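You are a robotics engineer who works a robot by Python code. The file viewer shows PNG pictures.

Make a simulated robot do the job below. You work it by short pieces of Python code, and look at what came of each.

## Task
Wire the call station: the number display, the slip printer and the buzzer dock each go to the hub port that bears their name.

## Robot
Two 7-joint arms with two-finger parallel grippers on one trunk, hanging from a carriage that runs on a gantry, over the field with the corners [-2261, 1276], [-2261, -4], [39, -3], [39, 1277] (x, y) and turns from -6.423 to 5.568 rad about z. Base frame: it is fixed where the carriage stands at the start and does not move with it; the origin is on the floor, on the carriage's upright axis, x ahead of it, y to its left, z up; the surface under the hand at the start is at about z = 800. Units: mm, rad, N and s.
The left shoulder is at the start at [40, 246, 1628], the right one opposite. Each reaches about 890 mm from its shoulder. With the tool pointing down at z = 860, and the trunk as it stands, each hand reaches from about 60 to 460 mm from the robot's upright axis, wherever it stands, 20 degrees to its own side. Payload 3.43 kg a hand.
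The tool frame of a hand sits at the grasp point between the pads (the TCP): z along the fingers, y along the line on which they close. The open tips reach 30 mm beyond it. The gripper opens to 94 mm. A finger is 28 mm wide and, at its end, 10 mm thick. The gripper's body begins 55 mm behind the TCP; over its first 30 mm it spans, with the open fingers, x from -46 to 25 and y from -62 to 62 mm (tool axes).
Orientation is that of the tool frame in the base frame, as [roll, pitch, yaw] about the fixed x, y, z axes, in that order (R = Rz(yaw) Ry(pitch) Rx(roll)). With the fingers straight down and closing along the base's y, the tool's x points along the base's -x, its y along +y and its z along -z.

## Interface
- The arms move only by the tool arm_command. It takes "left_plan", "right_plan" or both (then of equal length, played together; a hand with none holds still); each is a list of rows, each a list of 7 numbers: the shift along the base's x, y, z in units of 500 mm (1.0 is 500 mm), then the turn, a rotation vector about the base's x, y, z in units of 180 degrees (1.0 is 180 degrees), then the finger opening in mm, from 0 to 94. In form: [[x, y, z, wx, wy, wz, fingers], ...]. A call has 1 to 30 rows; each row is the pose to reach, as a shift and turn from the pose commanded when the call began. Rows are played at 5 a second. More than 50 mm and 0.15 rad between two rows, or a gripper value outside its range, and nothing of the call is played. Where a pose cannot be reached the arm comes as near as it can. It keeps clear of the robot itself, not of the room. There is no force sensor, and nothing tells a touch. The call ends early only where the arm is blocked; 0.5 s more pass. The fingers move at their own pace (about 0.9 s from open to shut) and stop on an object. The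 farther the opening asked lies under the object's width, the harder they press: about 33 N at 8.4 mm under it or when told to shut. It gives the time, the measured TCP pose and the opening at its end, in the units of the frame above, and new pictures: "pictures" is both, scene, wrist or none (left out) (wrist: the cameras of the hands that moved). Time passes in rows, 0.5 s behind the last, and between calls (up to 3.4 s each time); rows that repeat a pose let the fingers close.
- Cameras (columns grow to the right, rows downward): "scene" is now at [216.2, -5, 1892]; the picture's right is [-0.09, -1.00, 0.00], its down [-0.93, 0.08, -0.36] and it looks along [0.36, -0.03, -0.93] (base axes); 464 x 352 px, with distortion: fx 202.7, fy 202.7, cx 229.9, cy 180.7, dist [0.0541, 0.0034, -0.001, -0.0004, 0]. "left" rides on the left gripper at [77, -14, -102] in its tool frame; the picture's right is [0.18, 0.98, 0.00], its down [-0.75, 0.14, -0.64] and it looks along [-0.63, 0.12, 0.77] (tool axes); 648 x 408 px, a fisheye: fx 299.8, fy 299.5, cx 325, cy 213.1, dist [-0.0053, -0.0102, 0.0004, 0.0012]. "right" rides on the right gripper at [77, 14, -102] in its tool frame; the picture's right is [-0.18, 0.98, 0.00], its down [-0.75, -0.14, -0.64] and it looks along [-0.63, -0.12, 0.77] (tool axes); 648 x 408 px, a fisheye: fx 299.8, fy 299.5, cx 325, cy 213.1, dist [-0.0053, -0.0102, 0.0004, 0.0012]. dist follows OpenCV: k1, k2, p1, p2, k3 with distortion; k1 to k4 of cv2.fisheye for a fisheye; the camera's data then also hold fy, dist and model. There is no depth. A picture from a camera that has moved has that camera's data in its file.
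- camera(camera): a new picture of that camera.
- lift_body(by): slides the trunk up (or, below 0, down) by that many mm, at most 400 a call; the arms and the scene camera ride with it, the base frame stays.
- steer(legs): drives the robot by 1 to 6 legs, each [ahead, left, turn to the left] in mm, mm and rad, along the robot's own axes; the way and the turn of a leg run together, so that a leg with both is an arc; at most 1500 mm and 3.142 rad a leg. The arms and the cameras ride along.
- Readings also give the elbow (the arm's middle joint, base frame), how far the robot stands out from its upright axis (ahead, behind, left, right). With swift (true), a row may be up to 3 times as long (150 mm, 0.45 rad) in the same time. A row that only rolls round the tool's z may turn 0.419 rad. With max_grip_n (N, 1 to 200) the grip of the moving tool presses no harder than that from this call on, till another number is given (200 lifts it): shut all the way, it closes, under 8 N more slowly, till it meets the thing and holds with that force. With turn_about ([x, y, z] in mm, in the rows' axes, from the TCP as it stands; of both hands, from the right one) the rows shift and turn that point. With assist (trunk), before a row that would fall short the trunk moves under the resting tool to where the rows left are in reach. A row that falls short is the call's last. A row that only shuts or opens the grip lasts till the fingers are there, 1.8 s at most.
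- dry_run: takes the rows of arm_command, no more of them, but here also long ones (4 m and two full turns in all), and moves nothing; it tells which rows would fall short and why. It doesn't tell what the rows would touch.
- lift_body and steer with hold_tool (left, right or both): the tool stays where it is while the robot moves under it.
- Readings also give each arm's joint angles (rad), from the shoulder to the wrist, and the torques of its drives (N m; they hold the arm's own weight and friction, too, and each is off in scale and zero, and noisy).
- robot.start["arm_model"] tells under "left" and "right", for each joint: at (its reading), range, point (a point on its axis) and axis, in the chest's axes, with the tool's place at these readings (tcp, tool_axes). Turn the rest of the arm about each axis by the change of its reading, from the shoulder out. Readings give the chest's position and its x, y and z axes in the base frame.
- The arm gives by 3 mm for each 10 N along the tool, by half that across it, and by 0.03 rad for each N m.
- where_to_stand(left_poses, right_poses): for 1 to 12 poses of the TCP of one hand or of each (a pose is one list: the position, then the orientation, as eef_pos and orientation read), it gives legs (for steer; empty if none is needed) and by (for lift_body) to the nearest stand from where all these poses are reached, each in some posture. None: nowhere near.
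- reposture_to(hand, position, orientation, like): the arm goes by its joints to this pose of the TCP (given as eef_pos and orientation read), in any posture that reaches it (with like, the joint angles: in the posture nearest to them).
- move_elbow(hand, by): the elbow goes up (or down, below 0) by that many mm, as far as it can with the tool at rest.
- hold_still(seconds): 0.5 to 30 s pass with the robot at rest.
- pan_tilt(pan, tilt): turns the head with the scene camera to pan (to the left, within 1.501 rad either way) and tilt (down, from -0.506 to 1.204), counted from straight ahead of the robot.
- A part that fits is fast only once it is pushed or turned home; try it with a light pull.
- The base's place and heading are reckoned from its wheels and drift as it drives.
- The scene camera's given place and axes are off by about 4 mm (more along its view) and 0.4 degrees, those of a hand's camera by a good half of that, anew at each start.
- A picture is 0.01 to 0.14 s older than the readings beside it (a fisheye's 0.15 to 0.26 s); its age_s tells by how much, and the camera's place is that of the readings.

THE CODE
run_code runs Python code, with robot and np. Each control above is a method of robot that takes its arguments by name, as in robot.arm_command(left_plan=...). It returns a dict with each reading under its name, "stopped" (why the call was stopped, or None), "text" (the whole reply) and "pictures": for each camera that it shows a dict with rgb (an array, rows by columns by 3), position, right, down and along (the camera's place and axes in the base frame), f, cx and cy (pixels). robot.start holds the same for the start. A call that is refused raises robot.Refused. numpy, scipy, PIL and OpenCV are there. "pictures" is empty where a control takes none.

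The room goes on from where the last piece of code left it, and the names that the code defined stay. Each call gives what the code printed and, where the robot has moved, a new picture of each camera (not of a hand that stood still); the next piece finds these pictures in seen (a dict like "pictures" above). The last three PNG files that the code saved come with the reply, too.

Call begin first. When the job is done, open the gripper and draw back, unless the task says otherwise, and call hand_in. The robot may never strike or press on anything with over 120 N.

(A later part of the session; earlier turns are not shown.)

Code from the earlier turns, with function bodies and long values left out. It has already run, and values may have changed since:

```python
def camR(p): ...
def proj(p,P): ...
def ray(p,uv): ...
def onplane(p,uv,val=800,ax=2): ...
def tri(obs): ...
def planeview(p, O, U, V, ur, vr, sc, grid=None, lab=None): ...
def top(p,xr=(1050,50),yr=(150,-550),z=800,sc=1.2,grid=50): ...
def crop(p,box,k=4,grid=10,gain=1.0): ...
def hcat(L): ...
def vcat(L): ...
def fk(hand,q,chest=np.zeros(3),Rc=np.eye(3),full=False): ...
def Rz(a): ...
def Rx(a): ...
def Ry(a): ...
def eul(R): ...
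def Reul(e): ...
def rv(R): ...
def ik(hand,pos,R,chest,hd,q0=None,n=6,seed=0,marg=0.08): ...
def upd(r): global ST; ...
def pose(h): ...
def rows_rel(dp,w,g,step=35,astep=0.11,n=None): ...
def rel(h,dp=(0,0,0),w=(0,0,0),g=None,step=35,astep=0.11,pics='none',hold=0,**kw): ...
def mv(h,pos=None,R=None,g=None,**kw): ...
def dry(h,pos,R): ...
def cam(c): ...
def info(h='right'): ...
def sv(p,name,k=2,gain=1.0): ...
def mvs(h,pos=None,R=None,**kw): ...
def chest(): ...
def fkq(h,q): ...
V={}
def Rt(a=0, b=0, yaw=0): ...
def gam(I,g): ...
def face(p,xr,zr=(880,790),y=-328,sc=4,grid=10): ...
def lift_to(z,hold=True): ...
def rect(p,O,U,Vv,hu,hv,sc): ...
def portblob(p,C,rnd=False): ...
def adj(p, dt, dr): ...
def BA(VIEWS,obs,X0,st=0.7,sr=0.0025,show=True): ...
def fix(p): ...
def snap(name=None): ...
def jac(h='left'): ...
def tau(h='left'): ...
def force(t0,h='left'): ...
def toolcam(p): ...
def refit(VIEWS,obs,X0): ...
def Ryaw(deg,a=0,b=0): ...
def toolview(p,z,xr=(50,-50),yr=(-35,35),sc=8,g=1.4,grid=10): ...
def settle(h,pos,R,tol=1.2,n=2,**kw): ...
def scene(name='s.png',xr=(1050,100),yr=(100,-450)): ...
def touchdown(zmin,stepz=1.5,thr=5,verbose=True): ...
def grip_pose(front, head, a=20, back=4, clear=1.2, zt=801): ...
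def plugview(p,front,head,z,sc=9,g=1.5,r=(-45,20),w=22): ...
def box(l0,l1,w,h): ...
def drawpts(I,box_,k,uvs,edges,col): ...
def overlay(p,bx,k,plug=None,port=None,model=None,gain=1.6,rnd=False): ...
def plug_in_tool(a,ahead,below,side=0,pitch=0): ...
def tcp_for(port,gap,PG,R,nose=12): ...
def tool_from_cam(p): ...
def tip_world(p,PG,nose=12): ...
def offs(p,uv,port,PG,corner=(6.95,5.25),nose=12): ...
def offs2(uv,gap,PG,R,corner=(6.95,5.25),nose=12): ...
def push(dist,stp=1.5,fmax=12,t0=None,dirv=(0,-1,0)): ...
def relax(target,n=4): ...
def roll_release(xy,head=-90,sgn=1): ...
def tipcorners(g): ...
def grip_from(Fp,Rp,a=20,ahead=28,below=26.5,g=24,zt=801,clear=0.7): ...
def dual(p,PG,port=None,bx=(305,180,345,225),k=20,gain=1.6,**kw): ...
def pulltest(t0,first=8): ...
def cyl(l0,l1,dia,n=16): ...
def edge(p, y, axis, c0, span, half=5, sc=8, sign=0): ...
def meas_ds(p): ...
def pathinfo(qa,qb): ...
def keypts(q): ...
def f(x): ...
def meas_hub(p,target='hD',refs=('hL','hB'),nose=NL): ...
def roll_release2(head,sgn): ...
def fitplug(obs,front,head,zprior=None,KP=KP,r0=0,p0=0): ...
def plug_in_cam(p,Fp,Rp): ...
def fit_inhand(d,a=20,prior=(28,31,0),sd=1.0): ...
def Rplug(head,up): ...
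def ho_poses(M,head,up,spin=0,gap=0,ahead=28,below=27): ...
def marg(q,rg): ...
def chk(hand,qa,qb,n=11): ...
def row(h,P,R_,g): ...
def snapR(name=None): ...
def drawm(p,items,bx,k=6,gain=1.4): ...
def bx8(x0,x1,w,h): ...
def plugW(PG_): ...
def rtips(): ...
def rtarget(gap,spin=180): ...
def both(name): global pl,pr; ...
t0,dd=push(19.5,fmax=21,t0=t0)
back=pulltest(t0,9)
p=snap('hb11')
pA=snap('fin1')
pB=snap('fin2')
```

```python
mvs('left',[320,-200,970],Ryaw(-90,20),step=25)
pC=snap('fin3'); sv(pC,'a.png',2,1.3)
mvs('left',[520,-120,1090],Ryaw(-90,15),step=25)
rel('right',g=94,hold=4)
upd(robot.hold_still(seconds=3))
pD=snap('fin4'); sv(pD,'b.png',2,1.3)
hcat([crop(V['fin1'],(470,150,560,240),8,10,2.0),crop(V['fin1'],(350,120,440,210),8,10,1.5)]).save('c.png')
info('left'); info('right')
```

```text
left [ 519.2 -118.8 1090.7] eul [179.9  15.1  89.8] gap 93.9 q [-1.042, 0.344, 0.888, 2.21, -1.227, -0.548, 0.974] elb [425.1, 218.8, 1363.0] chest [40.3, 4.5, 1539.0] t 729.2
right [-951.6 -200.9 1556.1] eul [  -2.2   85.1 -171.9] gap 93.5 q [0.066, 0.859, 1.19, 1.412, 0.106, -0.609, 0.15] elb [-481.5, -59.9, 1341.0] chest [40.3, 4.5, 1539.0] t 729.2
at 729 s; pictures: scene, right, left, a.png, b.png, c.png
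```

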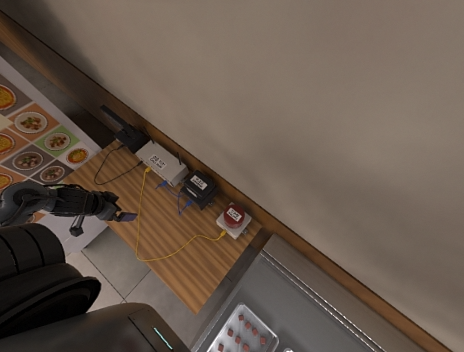

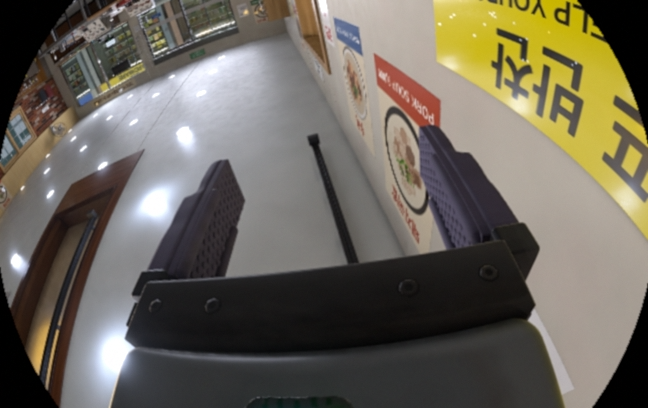

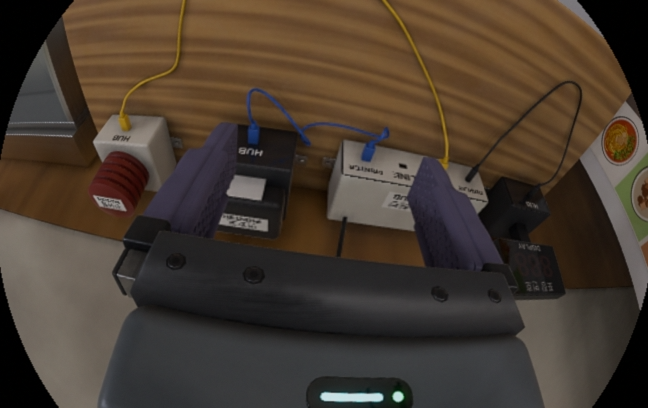

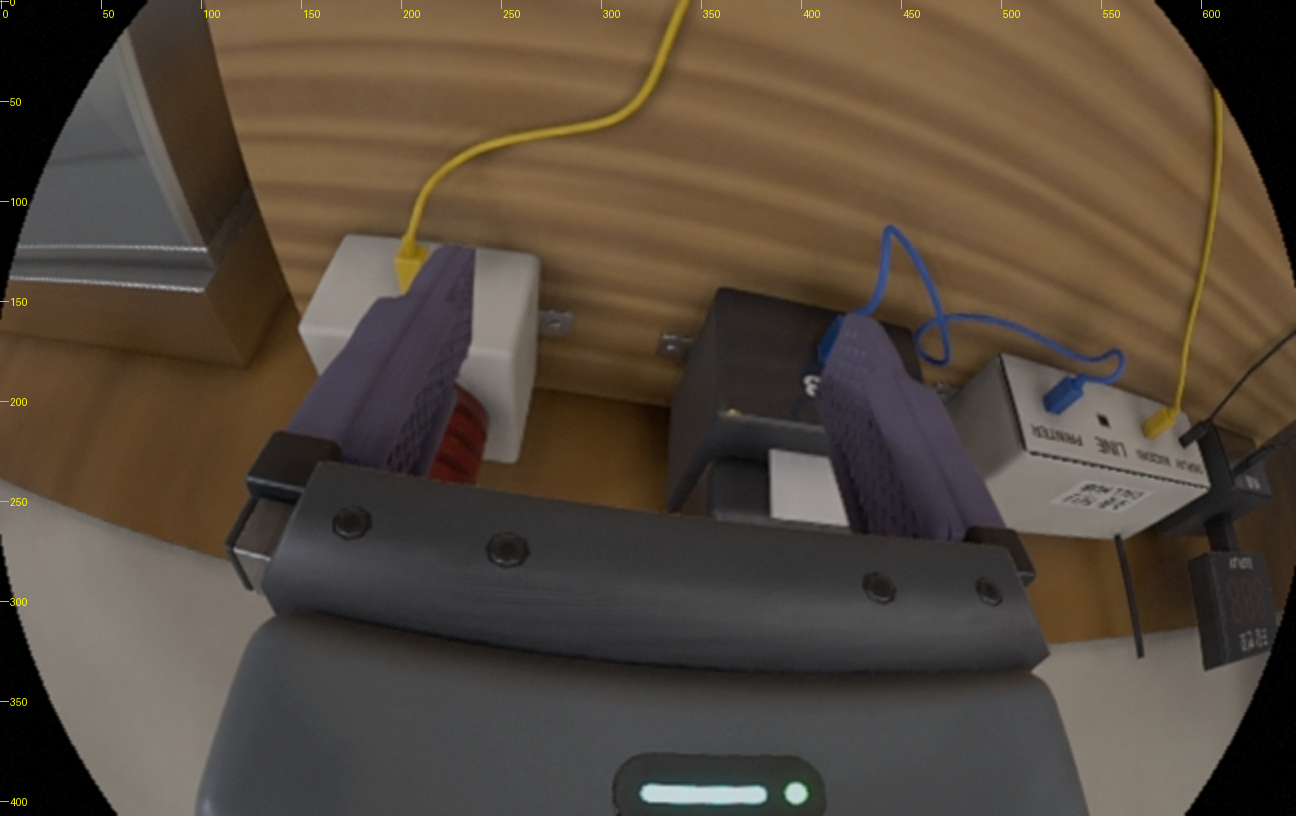

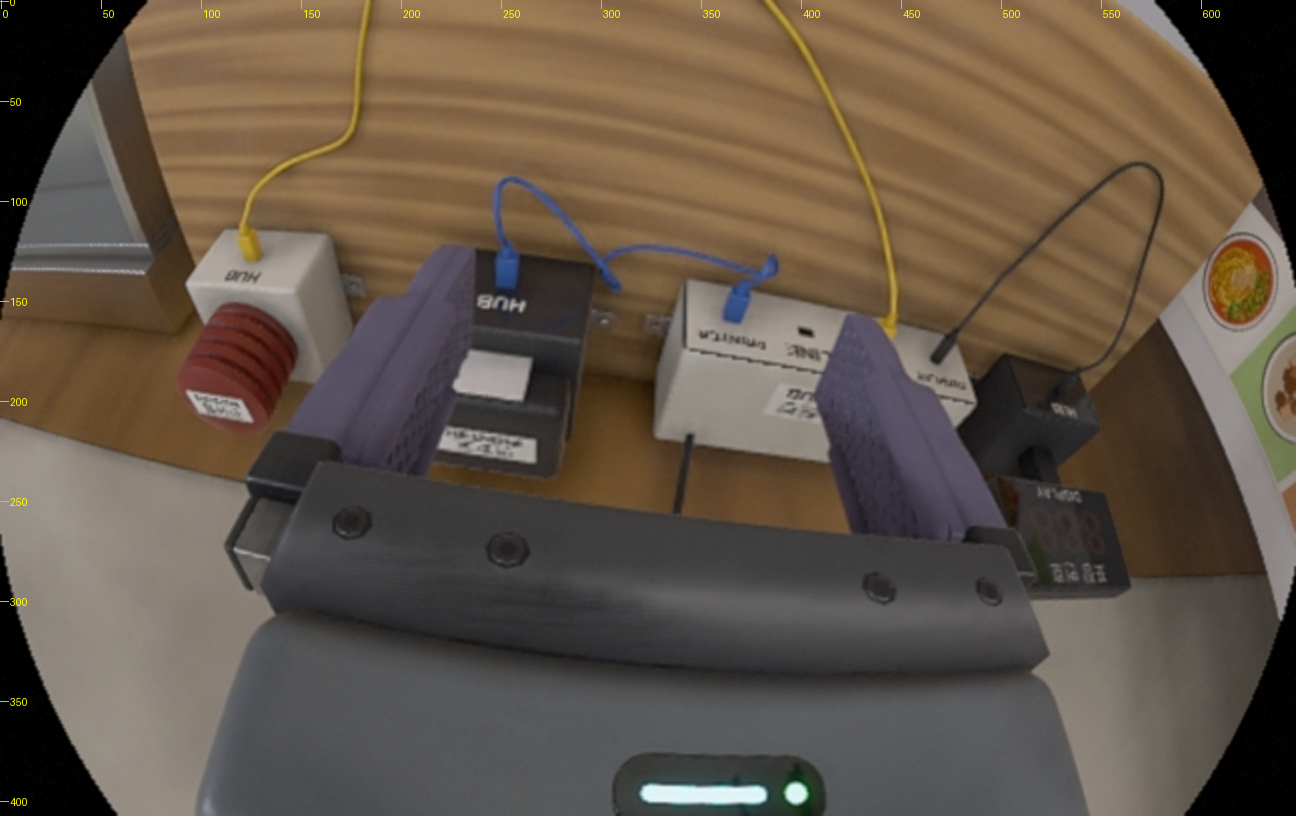

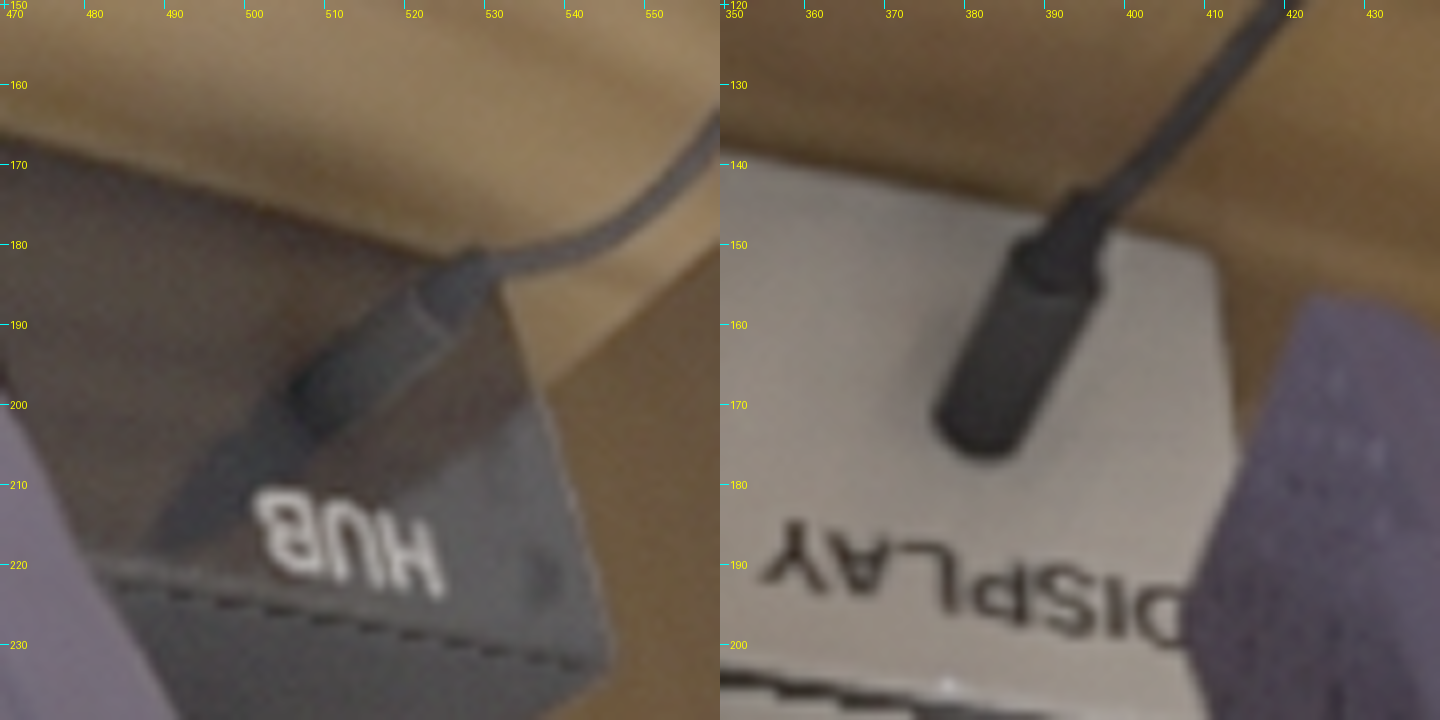

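Request:
hand_in()

```text
Handed in.
```

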